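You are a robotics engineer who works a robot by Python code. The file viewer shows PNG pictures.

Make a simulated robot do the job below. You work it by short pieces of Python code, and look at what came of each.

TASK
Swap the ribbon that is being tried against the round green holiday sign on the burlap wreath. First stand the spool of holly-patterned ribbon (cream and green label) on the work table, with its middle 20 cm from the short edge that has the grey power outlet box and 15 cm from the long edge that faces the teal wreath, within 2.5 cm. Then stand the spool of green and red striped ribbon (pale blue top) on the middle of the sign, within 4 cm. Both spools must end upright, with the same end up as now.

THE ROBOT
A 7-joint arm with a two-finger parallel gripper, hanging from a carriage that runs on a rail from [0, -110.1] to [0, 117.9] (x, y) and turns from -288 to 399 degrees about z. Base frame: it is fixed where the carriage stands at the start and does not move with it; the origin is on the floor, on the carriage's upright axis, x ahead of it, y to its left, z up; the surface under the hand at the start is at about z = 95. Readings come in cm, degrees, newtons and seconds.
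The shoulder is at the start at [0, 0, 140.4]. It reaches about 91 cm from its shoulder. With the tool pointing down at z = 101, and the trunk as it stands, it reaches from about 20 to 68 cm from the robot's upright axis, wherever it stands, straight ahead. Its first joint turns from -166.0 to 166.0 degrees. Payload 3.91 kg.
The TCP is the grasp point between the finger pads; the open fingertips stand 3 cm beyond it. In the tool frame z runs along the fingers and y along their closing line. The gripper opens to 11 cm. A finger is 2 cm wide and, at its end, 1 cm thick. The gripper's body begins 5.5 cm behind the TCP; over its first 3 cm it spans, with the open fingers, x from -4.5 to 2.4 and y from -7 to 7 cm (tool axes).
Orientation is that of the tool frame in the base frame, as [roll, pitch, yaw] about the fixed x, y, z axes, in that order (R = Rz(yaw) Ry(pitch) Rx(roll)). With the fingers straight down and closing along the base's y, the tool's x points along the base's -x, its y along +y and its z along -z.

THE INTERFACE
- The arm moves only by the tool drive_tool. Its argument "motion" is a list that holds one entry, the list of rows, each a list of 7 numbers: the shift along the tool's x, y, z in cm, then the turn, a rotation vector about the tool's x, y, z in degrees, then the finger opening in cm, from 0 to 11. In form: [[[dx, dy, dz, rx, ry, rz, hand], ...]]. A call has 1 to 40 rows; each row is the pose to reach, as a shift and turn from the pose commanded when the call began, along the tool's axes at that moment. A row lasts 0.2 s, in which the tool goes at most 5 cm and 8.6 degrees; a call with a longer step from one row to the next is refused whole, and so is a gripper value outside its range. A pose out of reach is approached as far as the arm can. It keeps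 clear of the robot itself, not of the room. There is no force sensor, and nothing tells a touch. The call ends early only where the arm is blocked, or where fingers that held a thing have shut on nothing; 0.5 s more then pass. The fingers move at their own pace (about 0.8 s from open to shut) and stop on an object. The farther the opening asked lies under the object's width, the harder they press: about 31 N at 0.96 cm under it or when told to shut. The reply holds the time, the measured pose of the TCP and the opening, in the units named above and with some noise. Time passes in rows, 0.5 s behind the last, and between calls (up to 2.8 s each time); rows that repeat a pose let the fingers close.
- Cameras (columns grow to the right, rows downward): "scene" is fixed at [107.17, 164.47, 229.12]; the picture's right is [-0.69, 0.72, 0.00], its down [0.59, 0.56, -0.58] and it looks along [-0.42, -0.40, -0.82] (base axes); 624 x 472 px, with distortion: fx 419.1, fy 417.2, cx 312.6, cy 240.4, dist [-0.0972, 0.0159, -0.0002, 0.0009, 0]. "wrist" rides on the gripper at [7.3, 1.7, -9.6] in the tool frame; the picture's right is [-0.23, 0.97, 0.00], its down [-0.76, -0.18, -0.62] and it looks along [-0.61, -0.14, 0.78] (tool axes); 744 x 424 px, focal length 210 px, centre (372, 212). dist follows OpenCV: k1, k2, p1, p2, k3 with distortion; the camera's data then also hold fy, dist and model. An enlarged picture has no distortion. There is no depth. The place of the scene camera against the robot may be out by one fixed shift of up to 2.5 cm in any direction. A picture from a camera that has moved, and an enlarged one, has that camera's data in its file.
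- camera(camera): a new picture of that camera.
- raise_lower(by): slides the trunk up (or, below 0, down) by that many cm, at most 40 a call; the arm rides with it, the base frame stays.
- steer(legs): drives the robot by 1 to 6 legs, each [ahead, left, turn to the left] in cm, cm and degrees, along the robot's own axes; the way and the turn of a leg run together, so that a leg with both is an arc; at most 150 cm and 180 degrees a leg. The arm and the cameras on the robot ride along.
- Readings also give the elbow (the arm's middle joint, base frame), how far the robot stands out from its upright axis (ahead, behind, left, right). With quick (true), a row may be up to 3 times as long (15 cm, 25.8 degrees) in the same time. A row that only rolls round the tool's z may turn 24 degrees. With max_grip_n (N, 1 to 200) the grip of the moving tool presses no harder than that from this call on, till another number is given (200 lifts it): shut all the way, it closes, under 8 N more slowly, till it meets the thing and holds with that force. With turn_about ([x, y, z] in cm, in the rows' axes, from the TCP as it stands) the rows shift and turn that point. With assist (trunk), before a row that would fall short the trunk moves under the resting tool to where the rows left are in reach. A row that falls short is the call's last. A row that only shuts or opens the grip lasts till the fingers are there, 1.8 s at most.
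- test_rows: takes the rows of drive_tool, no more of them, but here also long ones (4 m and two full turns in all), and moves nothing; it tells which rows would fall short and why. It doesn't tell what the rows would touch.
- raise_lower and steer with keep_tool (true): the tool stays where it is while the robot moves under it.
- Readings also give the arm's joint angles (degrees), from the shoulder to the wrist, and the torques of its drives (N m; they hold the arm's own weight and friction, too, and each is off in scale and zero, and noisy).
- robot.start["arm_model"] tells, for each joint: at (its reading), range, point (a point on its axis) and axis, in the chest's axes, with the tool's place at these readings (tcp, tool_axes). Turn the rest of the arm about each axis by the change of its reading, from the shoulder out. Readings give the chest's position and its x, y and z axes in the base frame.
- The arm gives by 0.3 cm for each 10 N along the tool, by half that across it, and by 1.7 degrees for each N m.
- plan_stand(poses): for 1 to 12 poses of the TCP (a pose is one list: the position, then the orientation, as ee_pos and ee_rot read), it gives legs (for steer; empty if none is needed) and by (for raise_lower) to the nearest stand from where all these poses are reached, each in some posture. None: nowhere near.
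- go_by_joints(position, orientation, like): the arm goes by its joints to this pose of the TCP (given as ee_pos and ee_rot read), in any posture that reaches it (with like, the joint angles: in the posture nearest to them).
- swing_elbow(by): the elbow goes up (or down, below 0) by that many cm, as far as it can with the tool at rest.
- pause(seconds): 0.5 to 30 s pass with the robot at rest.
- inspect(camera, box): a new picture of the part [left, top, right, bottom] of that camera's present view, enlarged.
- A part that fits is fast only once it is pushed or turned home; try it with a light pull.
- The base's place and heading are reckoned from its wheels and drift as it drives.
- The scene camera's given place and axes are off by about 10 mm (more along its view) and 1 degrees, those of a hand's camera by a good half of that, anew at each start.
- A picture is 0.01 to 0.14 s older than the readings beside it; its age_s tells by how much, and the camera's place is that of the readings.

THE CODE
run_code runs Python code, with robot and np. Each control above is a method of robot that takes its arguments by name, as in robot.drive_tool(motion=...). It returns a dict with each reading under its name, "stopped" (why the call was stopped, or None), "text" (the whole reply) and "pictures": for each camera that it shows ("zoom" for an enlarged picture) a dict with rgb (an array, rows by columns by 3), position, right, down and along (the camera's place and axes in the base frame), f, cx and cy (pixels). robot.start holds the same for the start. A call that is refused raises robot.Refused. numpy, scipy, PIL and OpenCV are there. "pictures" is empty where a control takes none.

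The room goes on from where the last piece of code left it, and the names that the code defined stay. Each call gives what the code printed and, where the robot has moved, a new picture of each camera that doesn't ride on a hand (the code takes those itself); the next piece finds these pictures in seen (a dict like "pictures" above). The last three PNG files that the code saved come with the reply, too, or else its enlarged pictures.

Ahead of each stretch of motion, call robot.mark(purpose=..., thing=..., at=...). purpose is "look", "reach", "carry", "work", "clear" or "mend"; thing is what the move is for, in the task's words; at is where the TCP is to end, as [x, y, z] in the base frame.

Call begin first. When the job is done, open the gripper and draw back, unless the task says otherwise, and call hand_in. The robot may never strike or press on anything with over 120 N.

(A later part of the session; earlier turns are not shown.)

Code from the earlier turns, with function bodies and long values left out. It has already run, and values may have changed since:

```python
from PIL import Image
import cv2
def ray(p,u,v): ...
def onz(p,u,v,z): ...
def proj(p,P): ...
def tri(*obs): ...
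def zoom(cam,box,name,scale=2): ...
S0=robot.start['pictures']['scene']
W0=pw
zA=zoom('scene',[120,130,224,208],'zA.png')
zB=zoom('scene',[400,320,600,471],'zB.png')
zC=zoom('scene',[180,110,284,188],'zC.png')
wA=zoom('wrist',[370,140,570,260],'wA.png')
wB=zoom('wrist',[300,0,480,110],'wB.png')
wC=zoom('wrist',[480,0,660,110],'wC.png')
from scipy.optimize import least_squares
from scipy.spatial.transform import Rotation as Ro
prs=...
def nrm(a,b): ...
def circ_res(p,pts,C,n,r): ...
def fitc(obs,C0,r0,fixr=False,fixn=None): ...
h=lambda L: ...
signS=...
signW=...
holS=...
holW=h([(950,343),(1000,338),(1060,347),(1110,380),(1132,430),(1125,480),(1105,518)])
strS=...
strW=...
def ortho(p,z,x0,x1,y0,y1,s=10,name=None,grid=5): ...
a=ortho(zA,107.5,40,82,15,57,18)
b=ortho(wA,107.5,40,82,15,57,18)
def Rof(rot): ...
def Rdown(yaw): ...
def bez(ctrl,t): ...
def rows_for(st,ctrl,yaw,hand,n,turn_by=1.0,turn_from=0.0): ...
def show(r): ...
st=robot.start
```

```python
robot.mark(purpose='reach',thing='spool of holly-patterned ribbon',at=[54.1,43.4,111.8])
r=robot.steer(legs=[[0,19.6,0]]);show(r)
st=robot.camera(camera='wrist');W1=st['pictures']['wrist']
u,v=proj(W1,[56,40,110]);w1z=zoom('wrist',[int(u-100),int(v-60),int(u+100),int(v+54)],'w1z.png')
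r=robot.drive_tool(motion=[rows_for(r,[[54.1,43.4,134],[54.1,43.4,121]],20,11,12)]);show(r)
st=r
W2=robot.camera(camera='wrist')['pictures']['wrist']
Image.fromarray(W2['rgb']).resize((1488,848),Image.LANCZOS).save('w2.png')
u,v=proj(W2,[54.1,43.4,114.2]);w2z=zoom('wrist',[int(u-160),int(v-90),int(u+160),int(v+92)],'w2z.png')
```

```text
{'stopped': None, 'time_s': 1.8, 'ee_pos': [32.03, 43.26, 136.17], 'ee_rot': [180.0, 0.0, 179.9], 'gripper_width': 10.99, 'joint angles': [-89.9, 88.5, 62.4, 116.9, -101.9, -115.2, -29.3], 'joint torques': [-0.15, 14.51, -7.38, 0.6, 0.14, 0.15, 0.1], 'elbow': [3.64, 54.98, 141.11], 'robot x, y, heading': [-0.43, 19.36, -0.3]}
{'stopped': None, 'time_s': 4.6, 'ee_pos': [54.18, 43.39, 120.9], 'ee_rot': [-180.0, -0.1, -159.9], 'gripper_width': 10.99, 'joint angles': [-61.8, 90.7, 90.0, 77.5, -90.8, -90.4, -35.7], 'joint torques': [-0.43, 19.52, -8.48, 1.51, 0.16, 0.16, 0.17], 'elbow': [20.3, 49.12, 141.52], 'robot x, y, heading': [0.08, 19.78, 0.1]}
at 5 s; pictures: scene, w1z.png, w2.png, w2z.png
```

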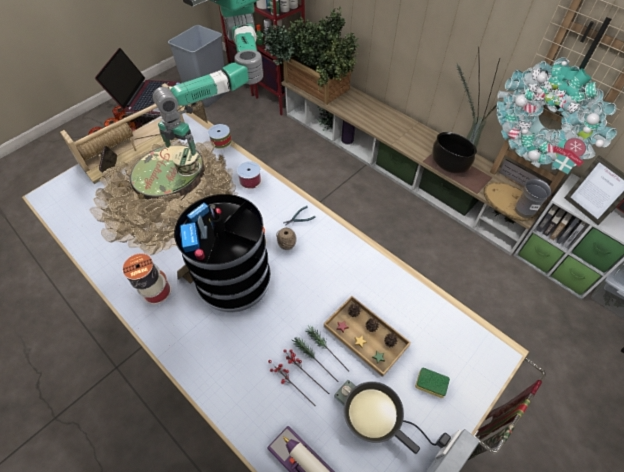

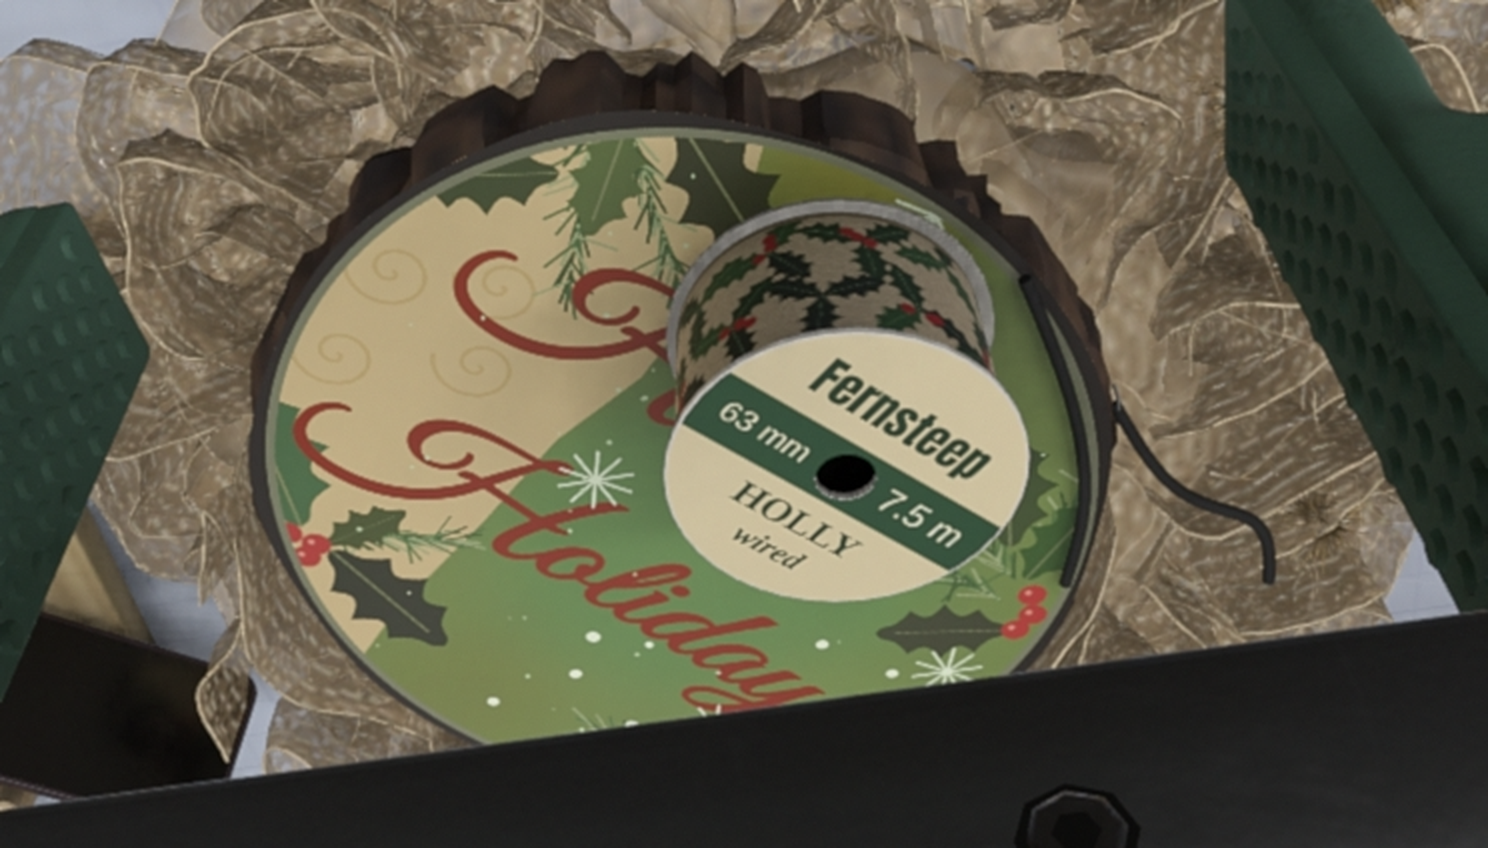

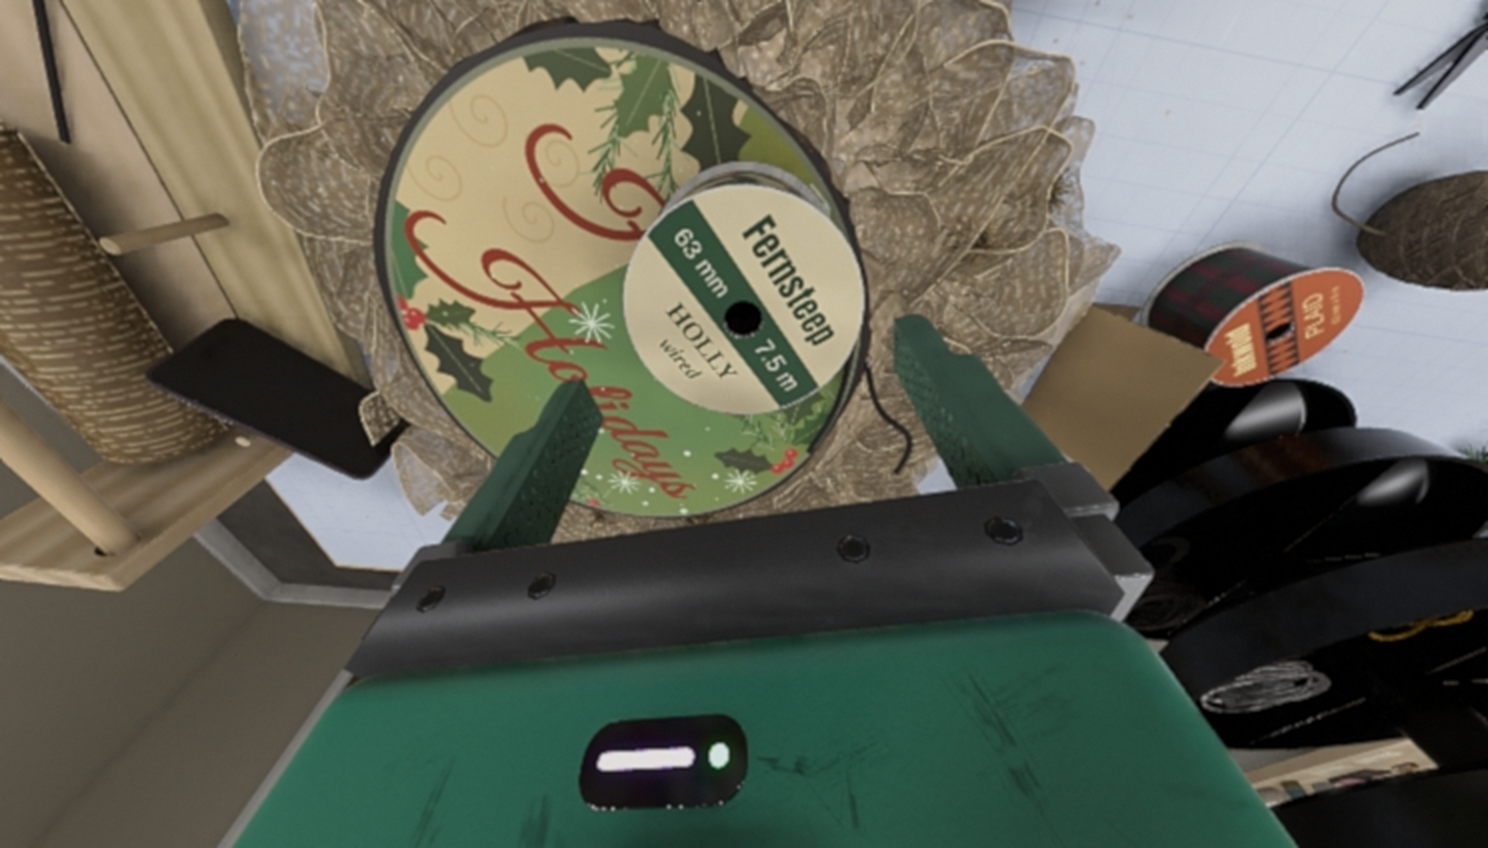

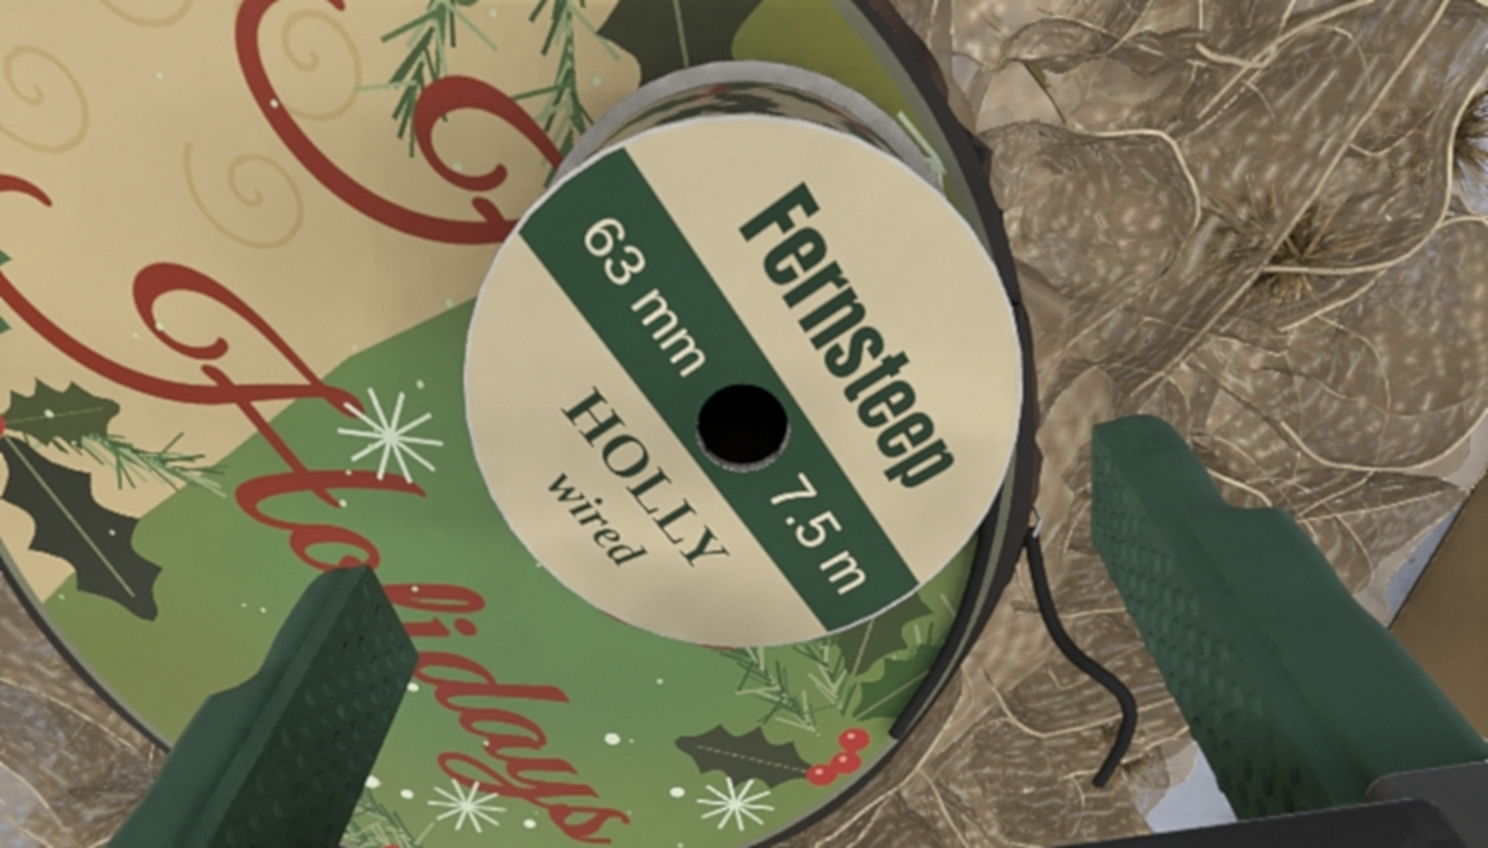

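```python
print('hole',tri((w1z,846/2,477/2),(w2z,743/2,427/2)),tri((zA,783/2,330/2),(w2z,743/2,427/2)))
print('star',tri((w1z,595/2,479/2),(w2z,390/2,436/2),(wA,549/2,521/2)))
print('star2',tri((w1z,947/2,669/2),(w2z,735/2,804/2)),'dot',tri((w1z,822/2,644/2),(w2z,612/2,738/2),(wA,724/2,694/2)),'dotH',tri((w1z,483/2,318/2),(w2z,274/2,103/2),(wA,489/2,351/2)))
hol2=h([(463,370),(478,295),(519,228),(570,180),(624,143),(690,117),(750,113),(820,123),(900,165),(970,230),(1010,305),(1023,385),(1012,460),(975,530),(920,587),(832,634),(750,648),(660,637),(580,598),(515,530),(475,450)])
hol1=h([(664,470),(683,418),(727,371),(790,338),(870,327),(950,347),(1010,395),(1030,460),(1000,528),(950,572),(840,602),(750,585),(690,540)])
up=np.array([0,0,1.])
print(fitc([(w2z,hol2),(w1z,hol1),(wA,holW)],[54,43,114],5,fixn=up))
def circz(p,pts,z):
    P=np.array([onz(p,u,v,z)[:2] for u,v in pts])
    s=least_squares(lambda x:np.linalg.norm(P-x[:2],axis=1)-x[2],[*P.mean(0),5]);return s.x,s.fun.std()
for z in (113.8,114.2,114.6): print(z,circz(w2z,hol2,z))
tips=[onz(w2z,u/2,v/2,st['ee_pos'][2]-3) for u,v in [(368,565),(419,655),(1092,425),(1093,541)]]
print(np.array(tips),np.mean(tips,0))
print(Rof(st['ee_rot']).inv().apply(np.array(tips)-st['ee_pos']))
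print(w2z['position'],W2['position'])
zE=zoom('scene',[135,105,239,183],'zE.png')
```

```text
hole (array([ 54.28,  43.19, 113.86]), [0.16137489562346288, 0.16137489562345056]) (array([ 54.09,  43.4 , 114.16]), [0.11440699507221895, 0.1144069950722337])
star (array([ 58.85,  34.51, 107.01]), [0.151688698778134, 0.16878436353657206, 0.20315424884341945])
star2 (array([ 70.12,  44.87, 107.91]), [0.1552728330500285, 0.15527283305003842]) dot (array([ 68.67,  40.58, 107.07]), [0.17940813950941814, 0.18362334347707368, 0.18363279606919944]) dotH (array([ 51.46,  32.89, 107.14]), [0.13880517220514033, 0.2013971253070454, 0.24052905425636337])
(array([ 54.42,  43.22, 113.69]), array([0., 0., 1.]), np.float64(5.0312449172909455), np.float64(0.14253883942407855))
113.8 (array([54.38, 43.37,  5.03]), np.float64(0.03323853133679122))
114.2 (array([54.2 , 43.34,  4.91]), np.float64(0.0324438264632259))
114.6 (array([54.02, 43.32,  4.79]), np.float64(0.03164912158966323))
[[ 55.42  37.73 117.9 ]
 [ 57.08  38.35 117.9 ]
 [ 51.9   47.91 117.9 ]
 [ 53.68  48.55 117.9 ]] [ 54.52  43.13 117.9 ]
[[ 0.78 -5.74  3.  ]
 [-1.   -5.73  3.  ]
 [ 0.58  5.02  3.  ]
 [-1.31  5.02  3.  ]]
[ 46.82  42.47 130.53] [ 46.82  42.47 130.53]
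at 5 s; pictures: zE.png
```

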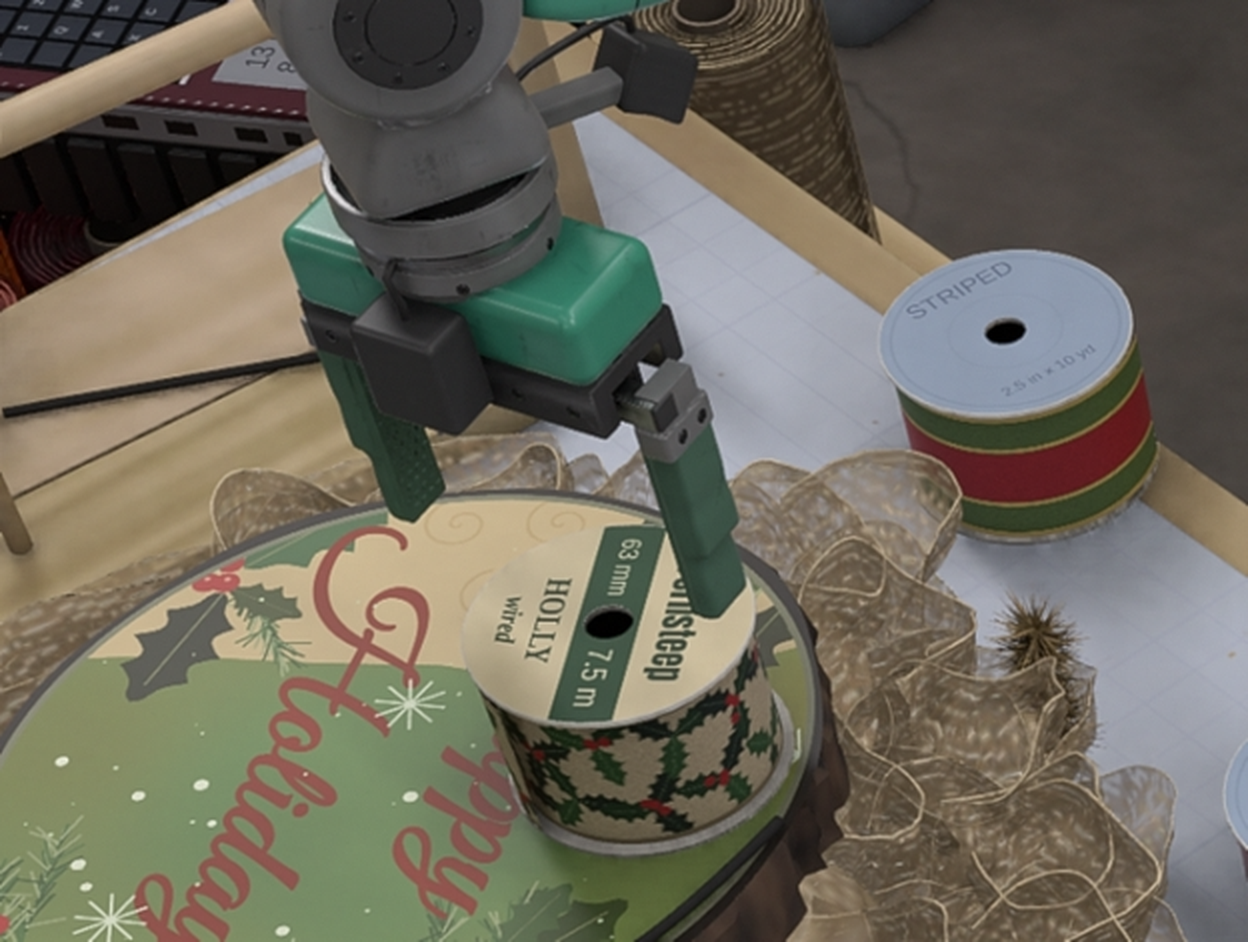

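```python
def camR(p): 
    M=np.array([p['right'],p['down'],p['along']],float).T;U,_,Vt=np.linalg.svd(M);return U@Vt
# camera pose in tool frame (given)
Rt=Rof(st['ee_rot']).as_matrix();Rct=Rt.T@camR(W2);pct=np.array([7.3,1.7,-9.6])
print(Rt.T@(W2['position']-np.array(st['ee_pos'])),Rof(robot.start['ee_rot']).inv().apply(W0['position']-np.array(robot.start['ee_pos'])))
def is_scene(p): return p['position'][2]>200
def corr(p,x):
    d=x[6:12] if is_scene(p) else x[:6]
    R=camR(p);R2=R@Ro.from_rotvec(d[3:],degrees=True).as_matrix()
    q=dict(p);q['position']=np.array(p['position'])+R@d[:3];q['right'],q['down'],q['along']=R2.T;return q
def tool2base(p,P):
    R=camR(p)@Rct.T;return np.array(p['position'])+R@(np.array(P)-pct)
F={
'star':[(zA,584,412),(wA,549,521),(w1z,595,479),(w2z,390,436)],
'd1':[(zA,584,504),(wA,668,564)],
'd2':[(zA,376,492),(wA,497,686),(w1z,593,636)],
'd3':[(zA,313,503),(wA,467,725),(w1z,576,674)],
'd4':[(zA,237,468),(wA,376,754),(w1z,493,702)],
'd5':[(zA,457,638),(wA,724,694),(w1z,822,644),(w2z,612,738)],
'd6':[(zA,443,704),(wA,784,724),(w1z,892,673),(w2z,677,792)],
'star2':[(zA,469,739),(w1z,947,669),(w2z,735,804)],
'star3':[(zA,285,627),(w2z,467,806)],
'dotH':[(wA,489,351),(w1z,483,318),(w2z,274,103)],
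'dotc':[(wA,414,358),(w1z,410,324),(w2z,159,75)],
'hole':[(zA,783,328),(w1z,846,477),(w2z,743,427)],
'stripe':[(zC,470,261),(wB,734.5,431)],
'burg':[(zC,831,722),(wC,724,474)],
'sp1':[(zC,701,591),(wB,1319,355)],
'sp2':[(zC,745,637),(wB,1455,348)],
'sp3':[(zC,994,759),(wC,627,82)],
}
K=[(w2z,368,565,tool2base(W2,[.95,-5.495,3])),(w2z,419,655,tool2base(W2,[-.95,-5.495,3])),(w2z,1092,425,tool2base(W2,[.95,5.495,3])),(w2z,1093,541,tool2base(W2,[-.95,5.495,3])),
   (zE,413,522,tool2base(W2,[-.95,-5.495,3])),(zE,444,490,tool2base(W2,[.95,-5.495,3]))]
def BA(F,K):
    names=list(F)
    X0=np.concatenate([tri(*[(p,u/2,v/2) for p,u,v in F[n]])[0] for n in names])
    def e(p,u,v,P,x,s):
        o,d=ray(corr(p,x),u/2,v/2);return np.cross(P-o,d)/s
    def f(x):
        r=[x[:3]/0.5,x[3:6]/0.5,x[6:9]/1.3,x[9:12]/0.8]
        for i,n in enumerate(names):
            for p,u,v in F[n]: r.append(e(p,u,v,x[12+3*i:15+3*i],x,0.1))
        for p,u,v,P in K: r.append(e(p,u,v,P,x,0.15 if is_scene(p) else 0.04))
        return np.concatenate(r)
    s=least_squares(f,np.r_[np.zeros(12),X0])
    return s.x[:12],{n:s.x[12+3*i:15+3*i] for i,n in enumerate(names)},s
cx_,PT,s=BA(F,K);print(cx_,s.fun[12:].std());print(PT)
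c=corr(w2z,cx_)
print(fitc([(c,hol2),(corr(w1z,cx_),hol1),(corr(wA,cx_),holW)],[54,43,114],5,fixn=up))
for z in (113.7,114,114.3):
    C,_=circz(c,hol2,z);print(z,C,Rof(st['ee_rot']).inv().apply(np.r_[C[:2],z]-tool2base(W2,[0,0,0])))
print(tool2base(W2,[0,0,0]))
```

```text
[ 7.24  1.67 -9.62] [ 7.23  1.56 -9.69]
[ 0.27 -0.22 -0.51 -0.26  0.21 -0.91  0.39  0.15 -1.78 -0.03  0.1   0.08] 0.25741931406972035
{'star': array([ 58.27,  35.02, 107.75]), 'd1': array([ 60.96,  38.89, 107.8 ]), 'd2': array([ 65.73,  33.08, 107.82]), 'd3': array([ 67.59,  31.95, 107.84]), 'd4': array([ 68.48,  28.5 , 107.85]), 'd5': array([ 67.81,  41.16, 107.87]), 'd6': array([ 69.92,  43.44, 107.89]), 'star2': array([ 70.2 ,  45.47, 107.89]), 'star3': array([ 71.63,  36.45, 107.91]), 'dotH': array([ 51.09,  33.29, 107.7 ]), 'dotc': array([ 50.87,  31.03, 107.69]), 'hole': array([ 53.78,  43.58, 114.36]), 'stripe': array([ 26.59,  27.86, 101.35]), 'burg': array([ 33.8 ,  57.6 , 101.61]), 'sp1': array([28.5 , 42.62, 94.61]), 'sp2': array([29.05, 45.88, 94.68]), 'sp3': array([26.8 , 57.83, 94.68])}
(array([ 53.97,  43.59, 114.06]), array([0., 0., 1.]), np.float64(5.049185500626241), np.float64(0.044761603669620204))
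113.7 [54.12 43.59  5.15] [0.02 0.25 7.22]
114 [53.99 43.58  5.06] [0.16 0.28 6.92]
114.3 [53.85 43.56  4.97] [0.29 0.31 6.62]
[ 54.24  43.38 120.92]
at 5 s; pictures: none, as the robot has not moved
```

```python
def now(n=6):
    L=[robot.camera(camera='wrist') for _ in range(n)]
    return L
cmd={'ee_pos':[54.2,43.39,120.92],'ee_rot':[180,0,-159.9]}
rows=rows_for(cmd,[[53.95,43.58,120],[53.95,43.58,119],[53.95,43.58,111.9]],None,11,8)
r=robot.drive_tool(motion=[rows]);show(r)
W3=robot.camera(camera='wrist')['pictures']['wrist']
Image.fromarray(W3['rgb']).resize((1488,848),Image.LANCZOS).save('w3.png')
if r['stopped'] is None and abs(r['ee_pos'][2]-111.9)<0.35:
    r=robot.drive_tool(motion=[[[0,0,0,0,0,0,0]]],max_grip_n=16);show(r)
    W4=robot.camera(camera='wrist')['pictures']['wrist']
    Image.fromarray(W4['rgb']).resize((1488,848),Image.LANCZOS).save('w4.png')
st=r
zE2=zoom('scene',[135,115,239,193],'zE.png')
```

```text
{'stopped': None, 'time_s': 6.6, 'ee_pos': [53.74, 43.61, 111.95], 'ee_rot': [-180.0, -0.1, -159.9], 'gripper_width': 10.99, 'joint angles': [-61.9, 84.3, 95.4, 76.5, -85.8, -83.6, -35.2], 'joint torques': [-0.27, 20.09, -8.1, 1.9, 0.12, 0.12, 0.13], 'elbow': [20.0, 48.7, 136.83], 'robot x, y, heading': [0.08, 19.78, 0.1]}
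{'stopped': None, 'time_s': 7.5, 'ee_pos': [53.73, 43.61, 111.95], 'ee_rot': [179.9, -0.1, -159.9], 'gripper_width': 9.83, 'joint angles': [-61.9, 84.3, 95.4, 76.5, -85.8, -83.6, -35.2], 'joint torques': [-0.07, 19.03, -8.31, 1.62, 0.14, 0.15, 0.16], 'elbow': [20.0, 48.7, 136.83], 'robot x, y, heading': [0.08, 19.78, 0.1]}
at 8 s; pictures: scene, w3.png, w4.png, zE.png
```

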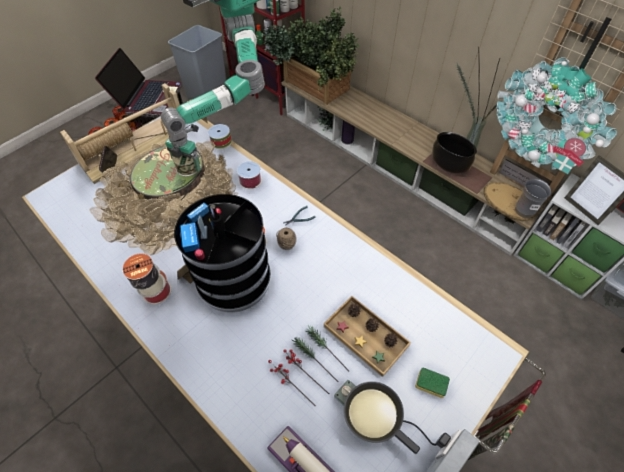

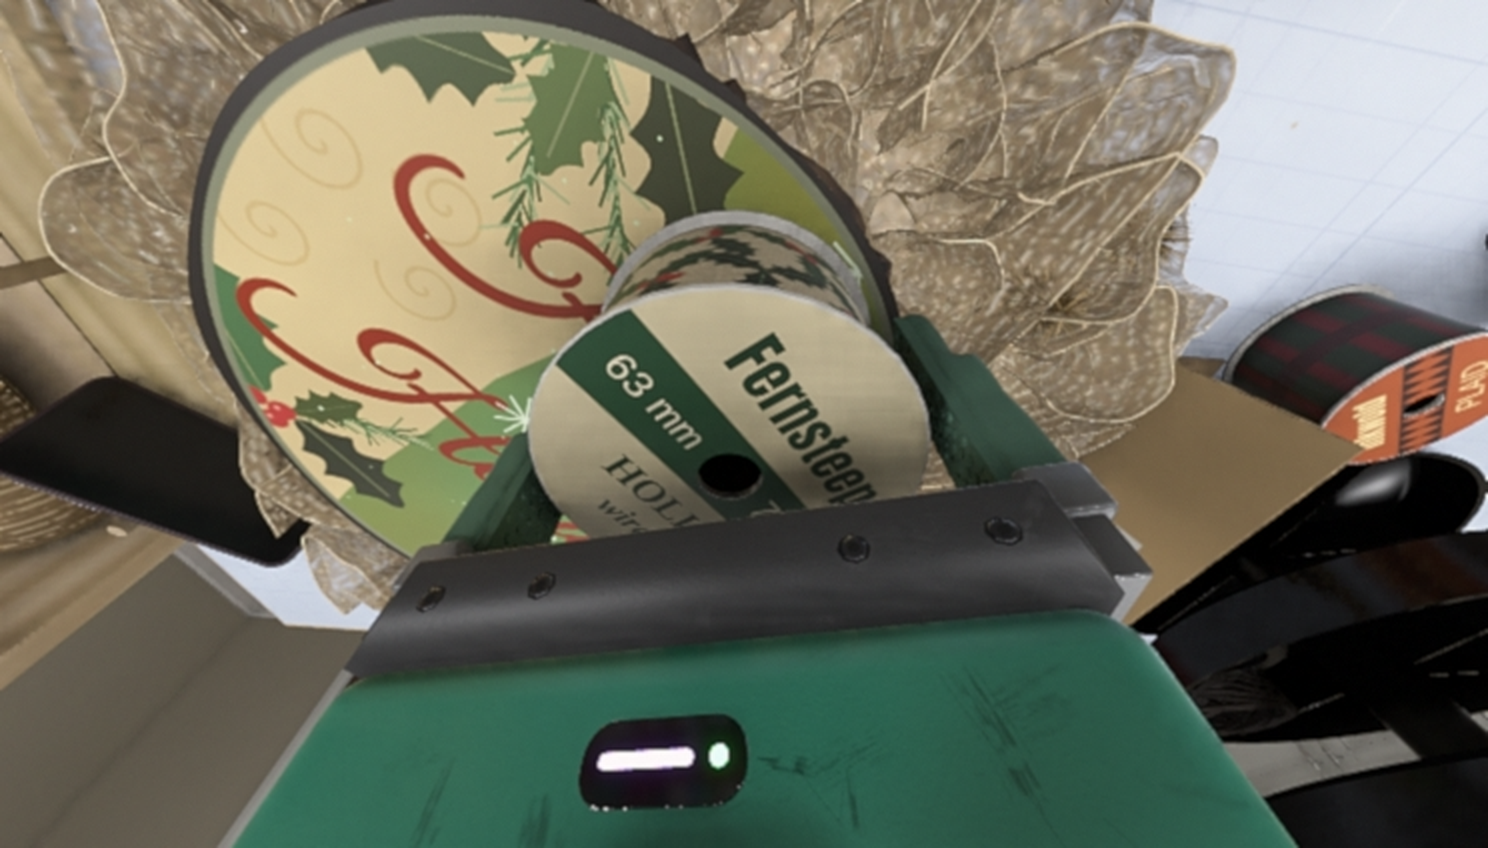

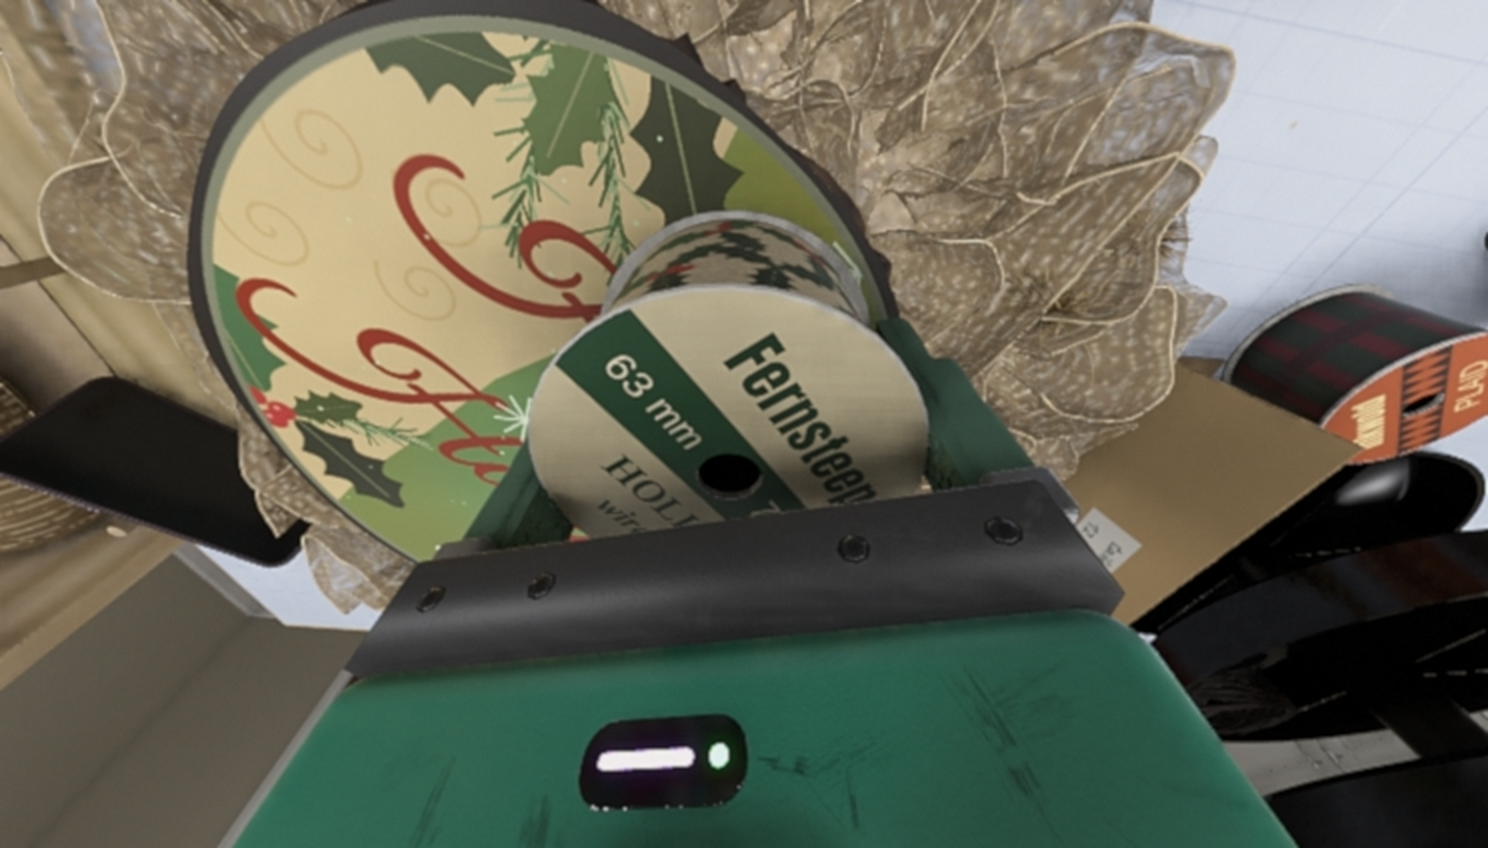

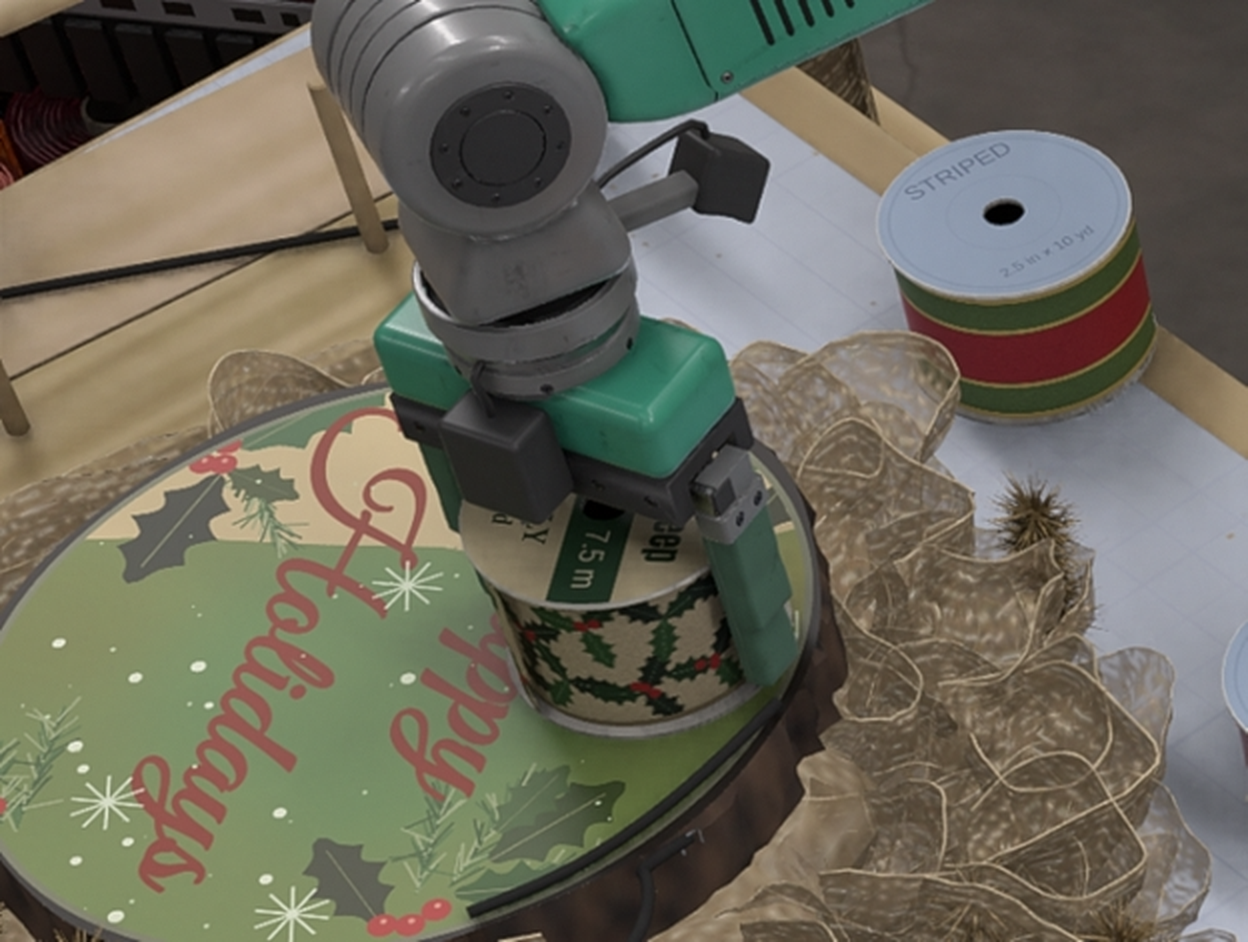

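```python
w4z=robot.inspect(camera='wrist',box=[130,60,450,242])['pictures']['zoom']
F['dotH'].append((W4,426,236));F['star'].append((W4,517,416));F['dotc'].append((W4,348,219));F['hole'].append((W4,729,476))
cx_,PT,s=BA(F,K);print(cx_,s.fun[12:].std());print(PT)
zb=corr(zB,cx_);print('corner',onz(zb,759/2,194/2,94.8))
robot.mark(purpose='carry',thing='spool of holly-patterned ribbon',at=[36.8,164.3,99.1])
rows=rows_for(st,[[53.73,43.61,119],[53.73,43.61,120],[47,58,118],[36.8,67.5,117]],45,0,12,turn_from=0.12)
t=robot.test_rows(motion=[rows])['text'];print(t)
r=robot.drive_tool(motion=[rows]);show(r)
W5=robot.camera(camera='wrist')['pictures']['wrist']
Image.fromarray(W5['rgb']).resize((1488,848),Image.LANCZOS).save('w5.png')
if r['stopped'] is None and r['gripper_width']>9:
    r=robot.steer(legs=[[0,96.8,0]]);show(r)
    W6=robot.camera(camera='wrist')['pictures']['wrist']
    Image.fromarray(W6['rgb']).resize((1488,848),Image.LANCZOS).save('w6.png')
st=r
```

```text
[ 0.3  -0.19 -0.5  -0.12  0.1  -0.91  0.23  0.37 -1.79  0.03  0.16  0.11] 0.36172404760353294
{'star': array([ 58.18,  34.92, 107.68]), 'd1': array([ 60.91,  38.83, 107.71]), 'd2': array([ 65.66,  33.02, 107.73]), 'd3': array([ 67.52,  31.88, 107.74]), 'd4': array([ 68.41,  28.43, 107.75]), 'd5': array([ 67.78,  41.11, 107.78]), 'd6': array([ 69.88,  43.39, 107.79]), 'star2': array([ 70.17,  45.42, 107.8 ]), 'star3': array([ 71.59,  36.42, 107.87]), 'dotH': array([ 51.04,  33.24, 107.6 ]), 'dotc': array([ 50.82,  30.98, 107.6 ]), 'hole': array([ 53.74,  43.56, 114.26]), 'stripe': array([ 26.51,  27.84, 101.32]), 'burg': array([ 33.75,  57.59, 101.56]), 'sp1': array([28.43, 42.6 , 94.56]), 'sp2': array([28.98, 45.87, 94.63]), 'sp3': array([26.73, 57.83, 94.64])}
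corner [ 21.58 185.9   94.8 ]
every row is in reach
{'stopped': None, 'time_s': 10.4, 'ee_pos': [36.88, 67.39, 116.87], 'ee_rot': [-180.0, -0.1, -135.2], 'gripper_width': 9.84, 'joint angles': [-88.5, 87.9, 92.0, 73.5, -88.5, -87.6, -29.9], 'joint torques': [-0.32, 20.12, -8.18, 1.1, 0.13, 0.09, 0.24], 'elbow': [4.68, 54.81, 138.78], 'robot x, y, heading': [0.08, 19.78, 0.1]}
{'stopped': None, 'time_s': 51.0, 'ee_pos': [37.57, 163.51, 116.77], 'ee_rot': [180.0, 0.0, -135.9], 'gripper_width': 9.84, 'joint angles': [-88.4, 87.9, 92.0, 73.5, -88.5, -87.6, -29.9], 'joint torques': [-0.29, 20.06, -8.28, 1.4, 0.04, 0.03, 0.25], 'elbow': [5.13, 151.54, 139.02], 'robot x, y, heading': [0.33, 115.83, -0.6]}
at 51 s; pictures: scene, w5.png, w6.png
```

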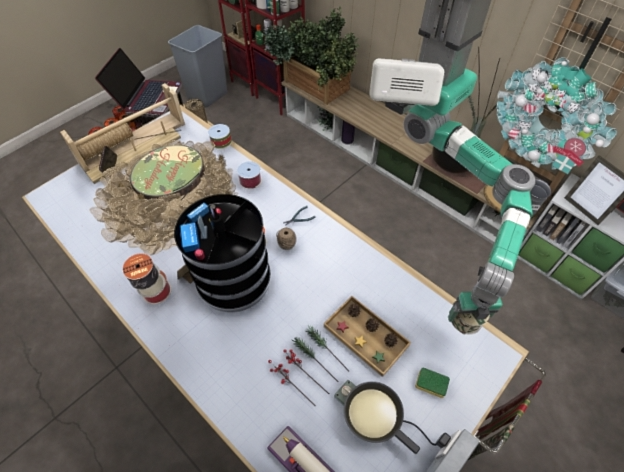

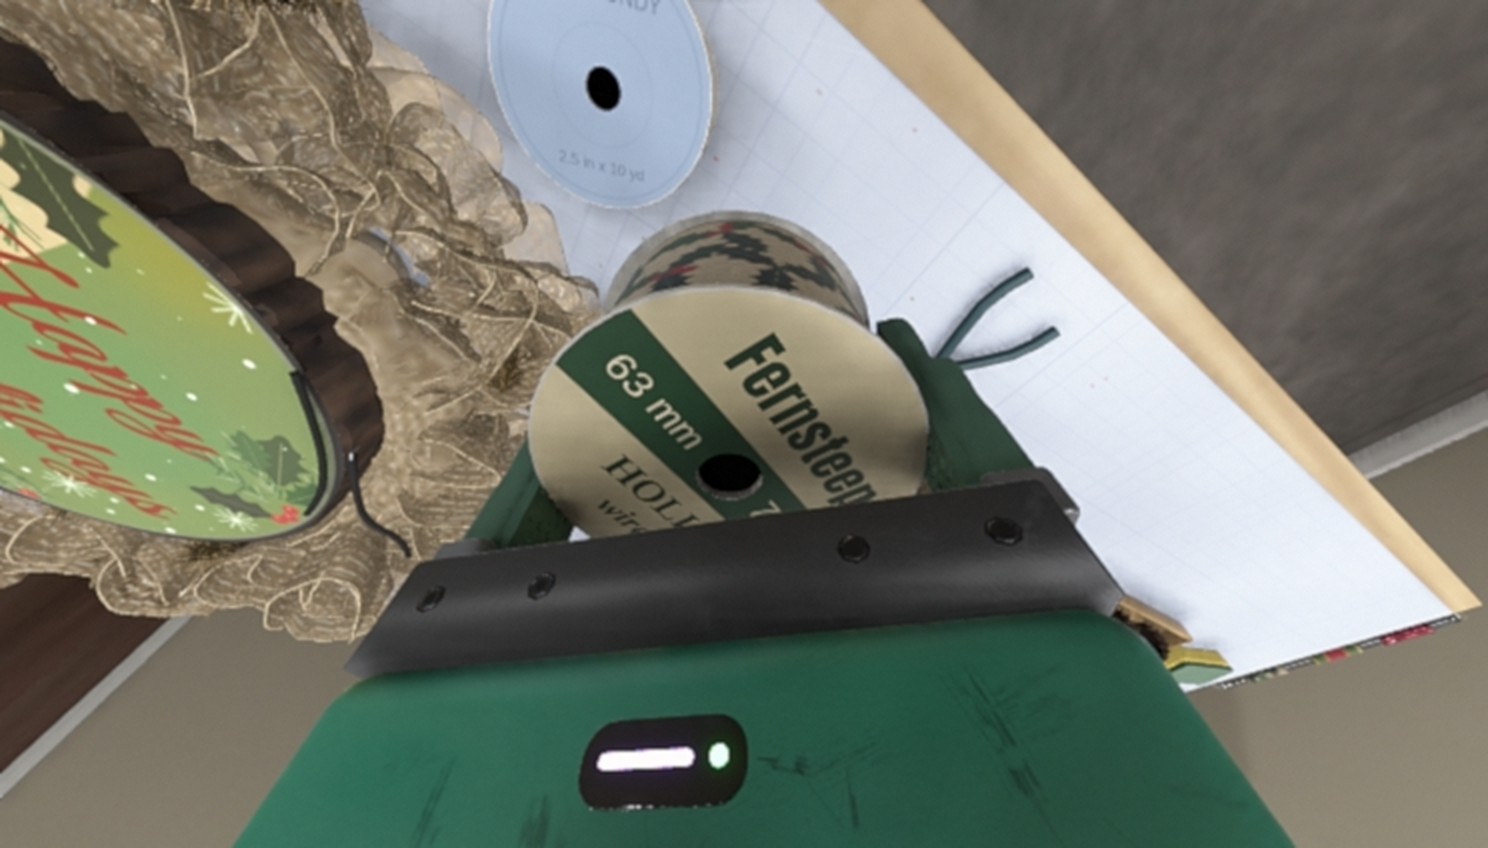

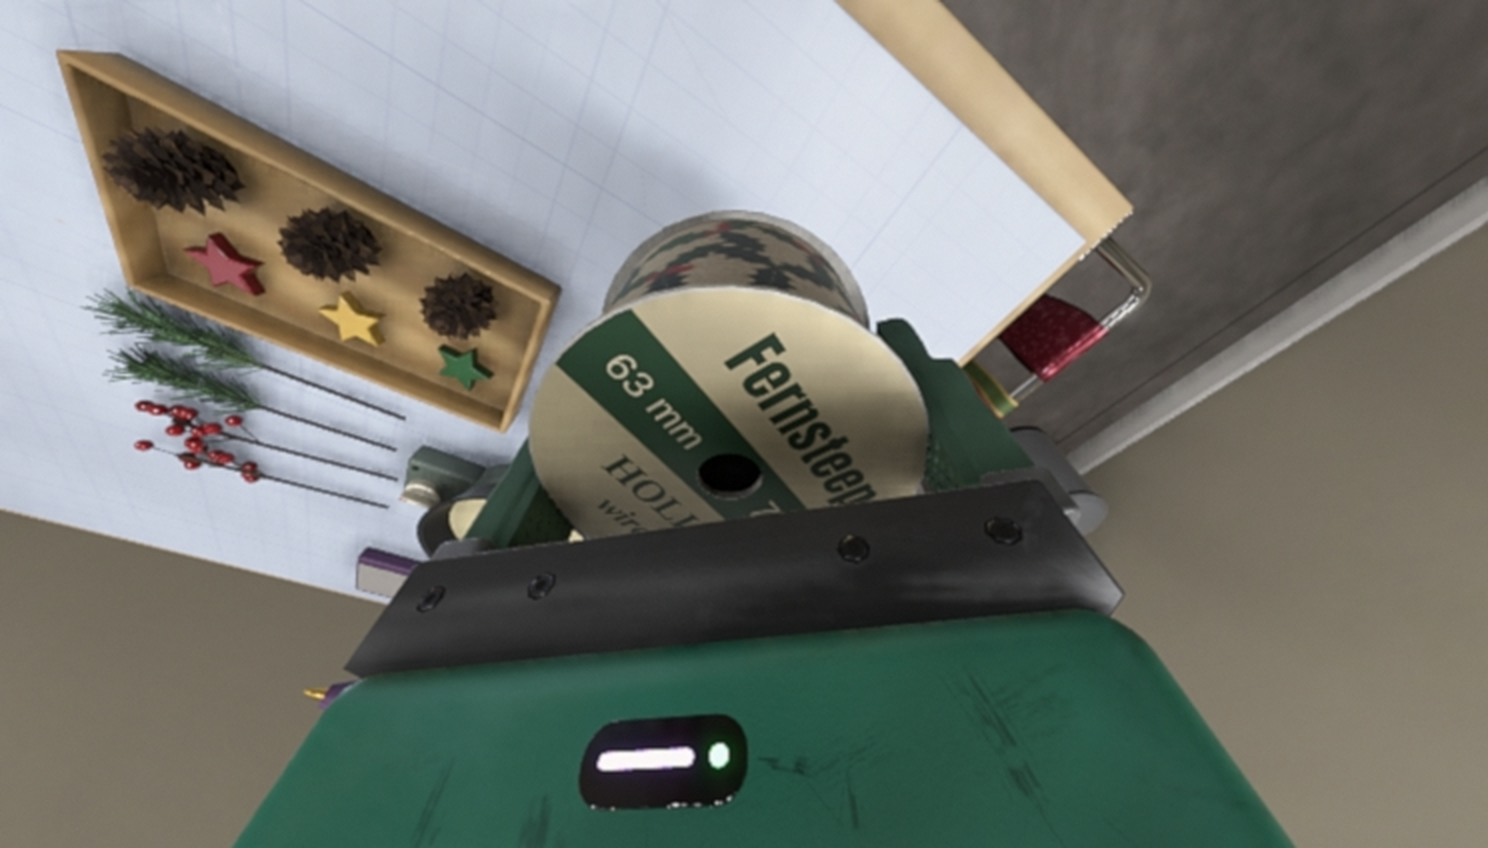

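```python
w6z=zoom('wrist',[400,0,744,196],'w6z.png')
zF=zoom('scene',[420,260,560,366],'zF.png')
zG=zoom('scene',[120,130,224,208],'zG.png')
c6=corr(W6,cx_)
for z in (94.4,94.7,95):
    print(z,[onz(c6,u/2,v/2,z)[:2] for u,v in [(1133,209),(938,0),(962,366),(1086,242),(835,0)]])
print('hole',onz(c6,729/2,476/2,116.77+2.3),tool2base(W6,[0,0,0]))
c5=corr(W5,cx_)
print('burg',tri((c5,603/2,88/2),(corr(wC,cx_),724/2,474/2)),'speck',tri((c5,715/2,157/2),(corr(wC,cx_),1318/2,397/2)),tri((c5,819/2,91/2),(corr(wC,cx_),1057/2,36/2)))
print(tri((c6,1133/2,209/2),(zb,759/2,194/2)))
```

```text
94.4 [array([ 21.81, 186.1 ]), array([ 21.74, 166.62]), array([ 36.65, 186.14]), array([ 24.8 , 185.42]), array([ 24.69, 161.85])]
94.7 [array([ 21.89, 185.85]), array([ 21.82, 166.55]), array([ 36.59, 185.89]), array([ 24.85, 185.18]), array([ 24.74, 161.83])]
95 [array([ 21.97, 185.61]), array([ 21.9 , 166.49]), array([ 36.54, 185.65]), array([ 24.91, 184.95]), array([ 24.8 , 161.81])]
hole [ 37.34 163.59 119.07] [ 37.37 163.69 116.88]
burg (array([ 33.84,  57.83, 101.2 ]), [0.009430535195177205, 0.009430535195177546]) speck (array([ 33.09,  63.66, 107.54]), [0.5033373475369324, 0.5033373475369403]) (array([27.98, 67.32, 94.27]), [0.027106837213654117, 0.027106837213642414])
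(array([ 21.81, 185.81,  94.91]), [0.15193794331833313, 0.15193794331834665])
at 51 s; pictures: w6z.png, zF.png, zG.png
```

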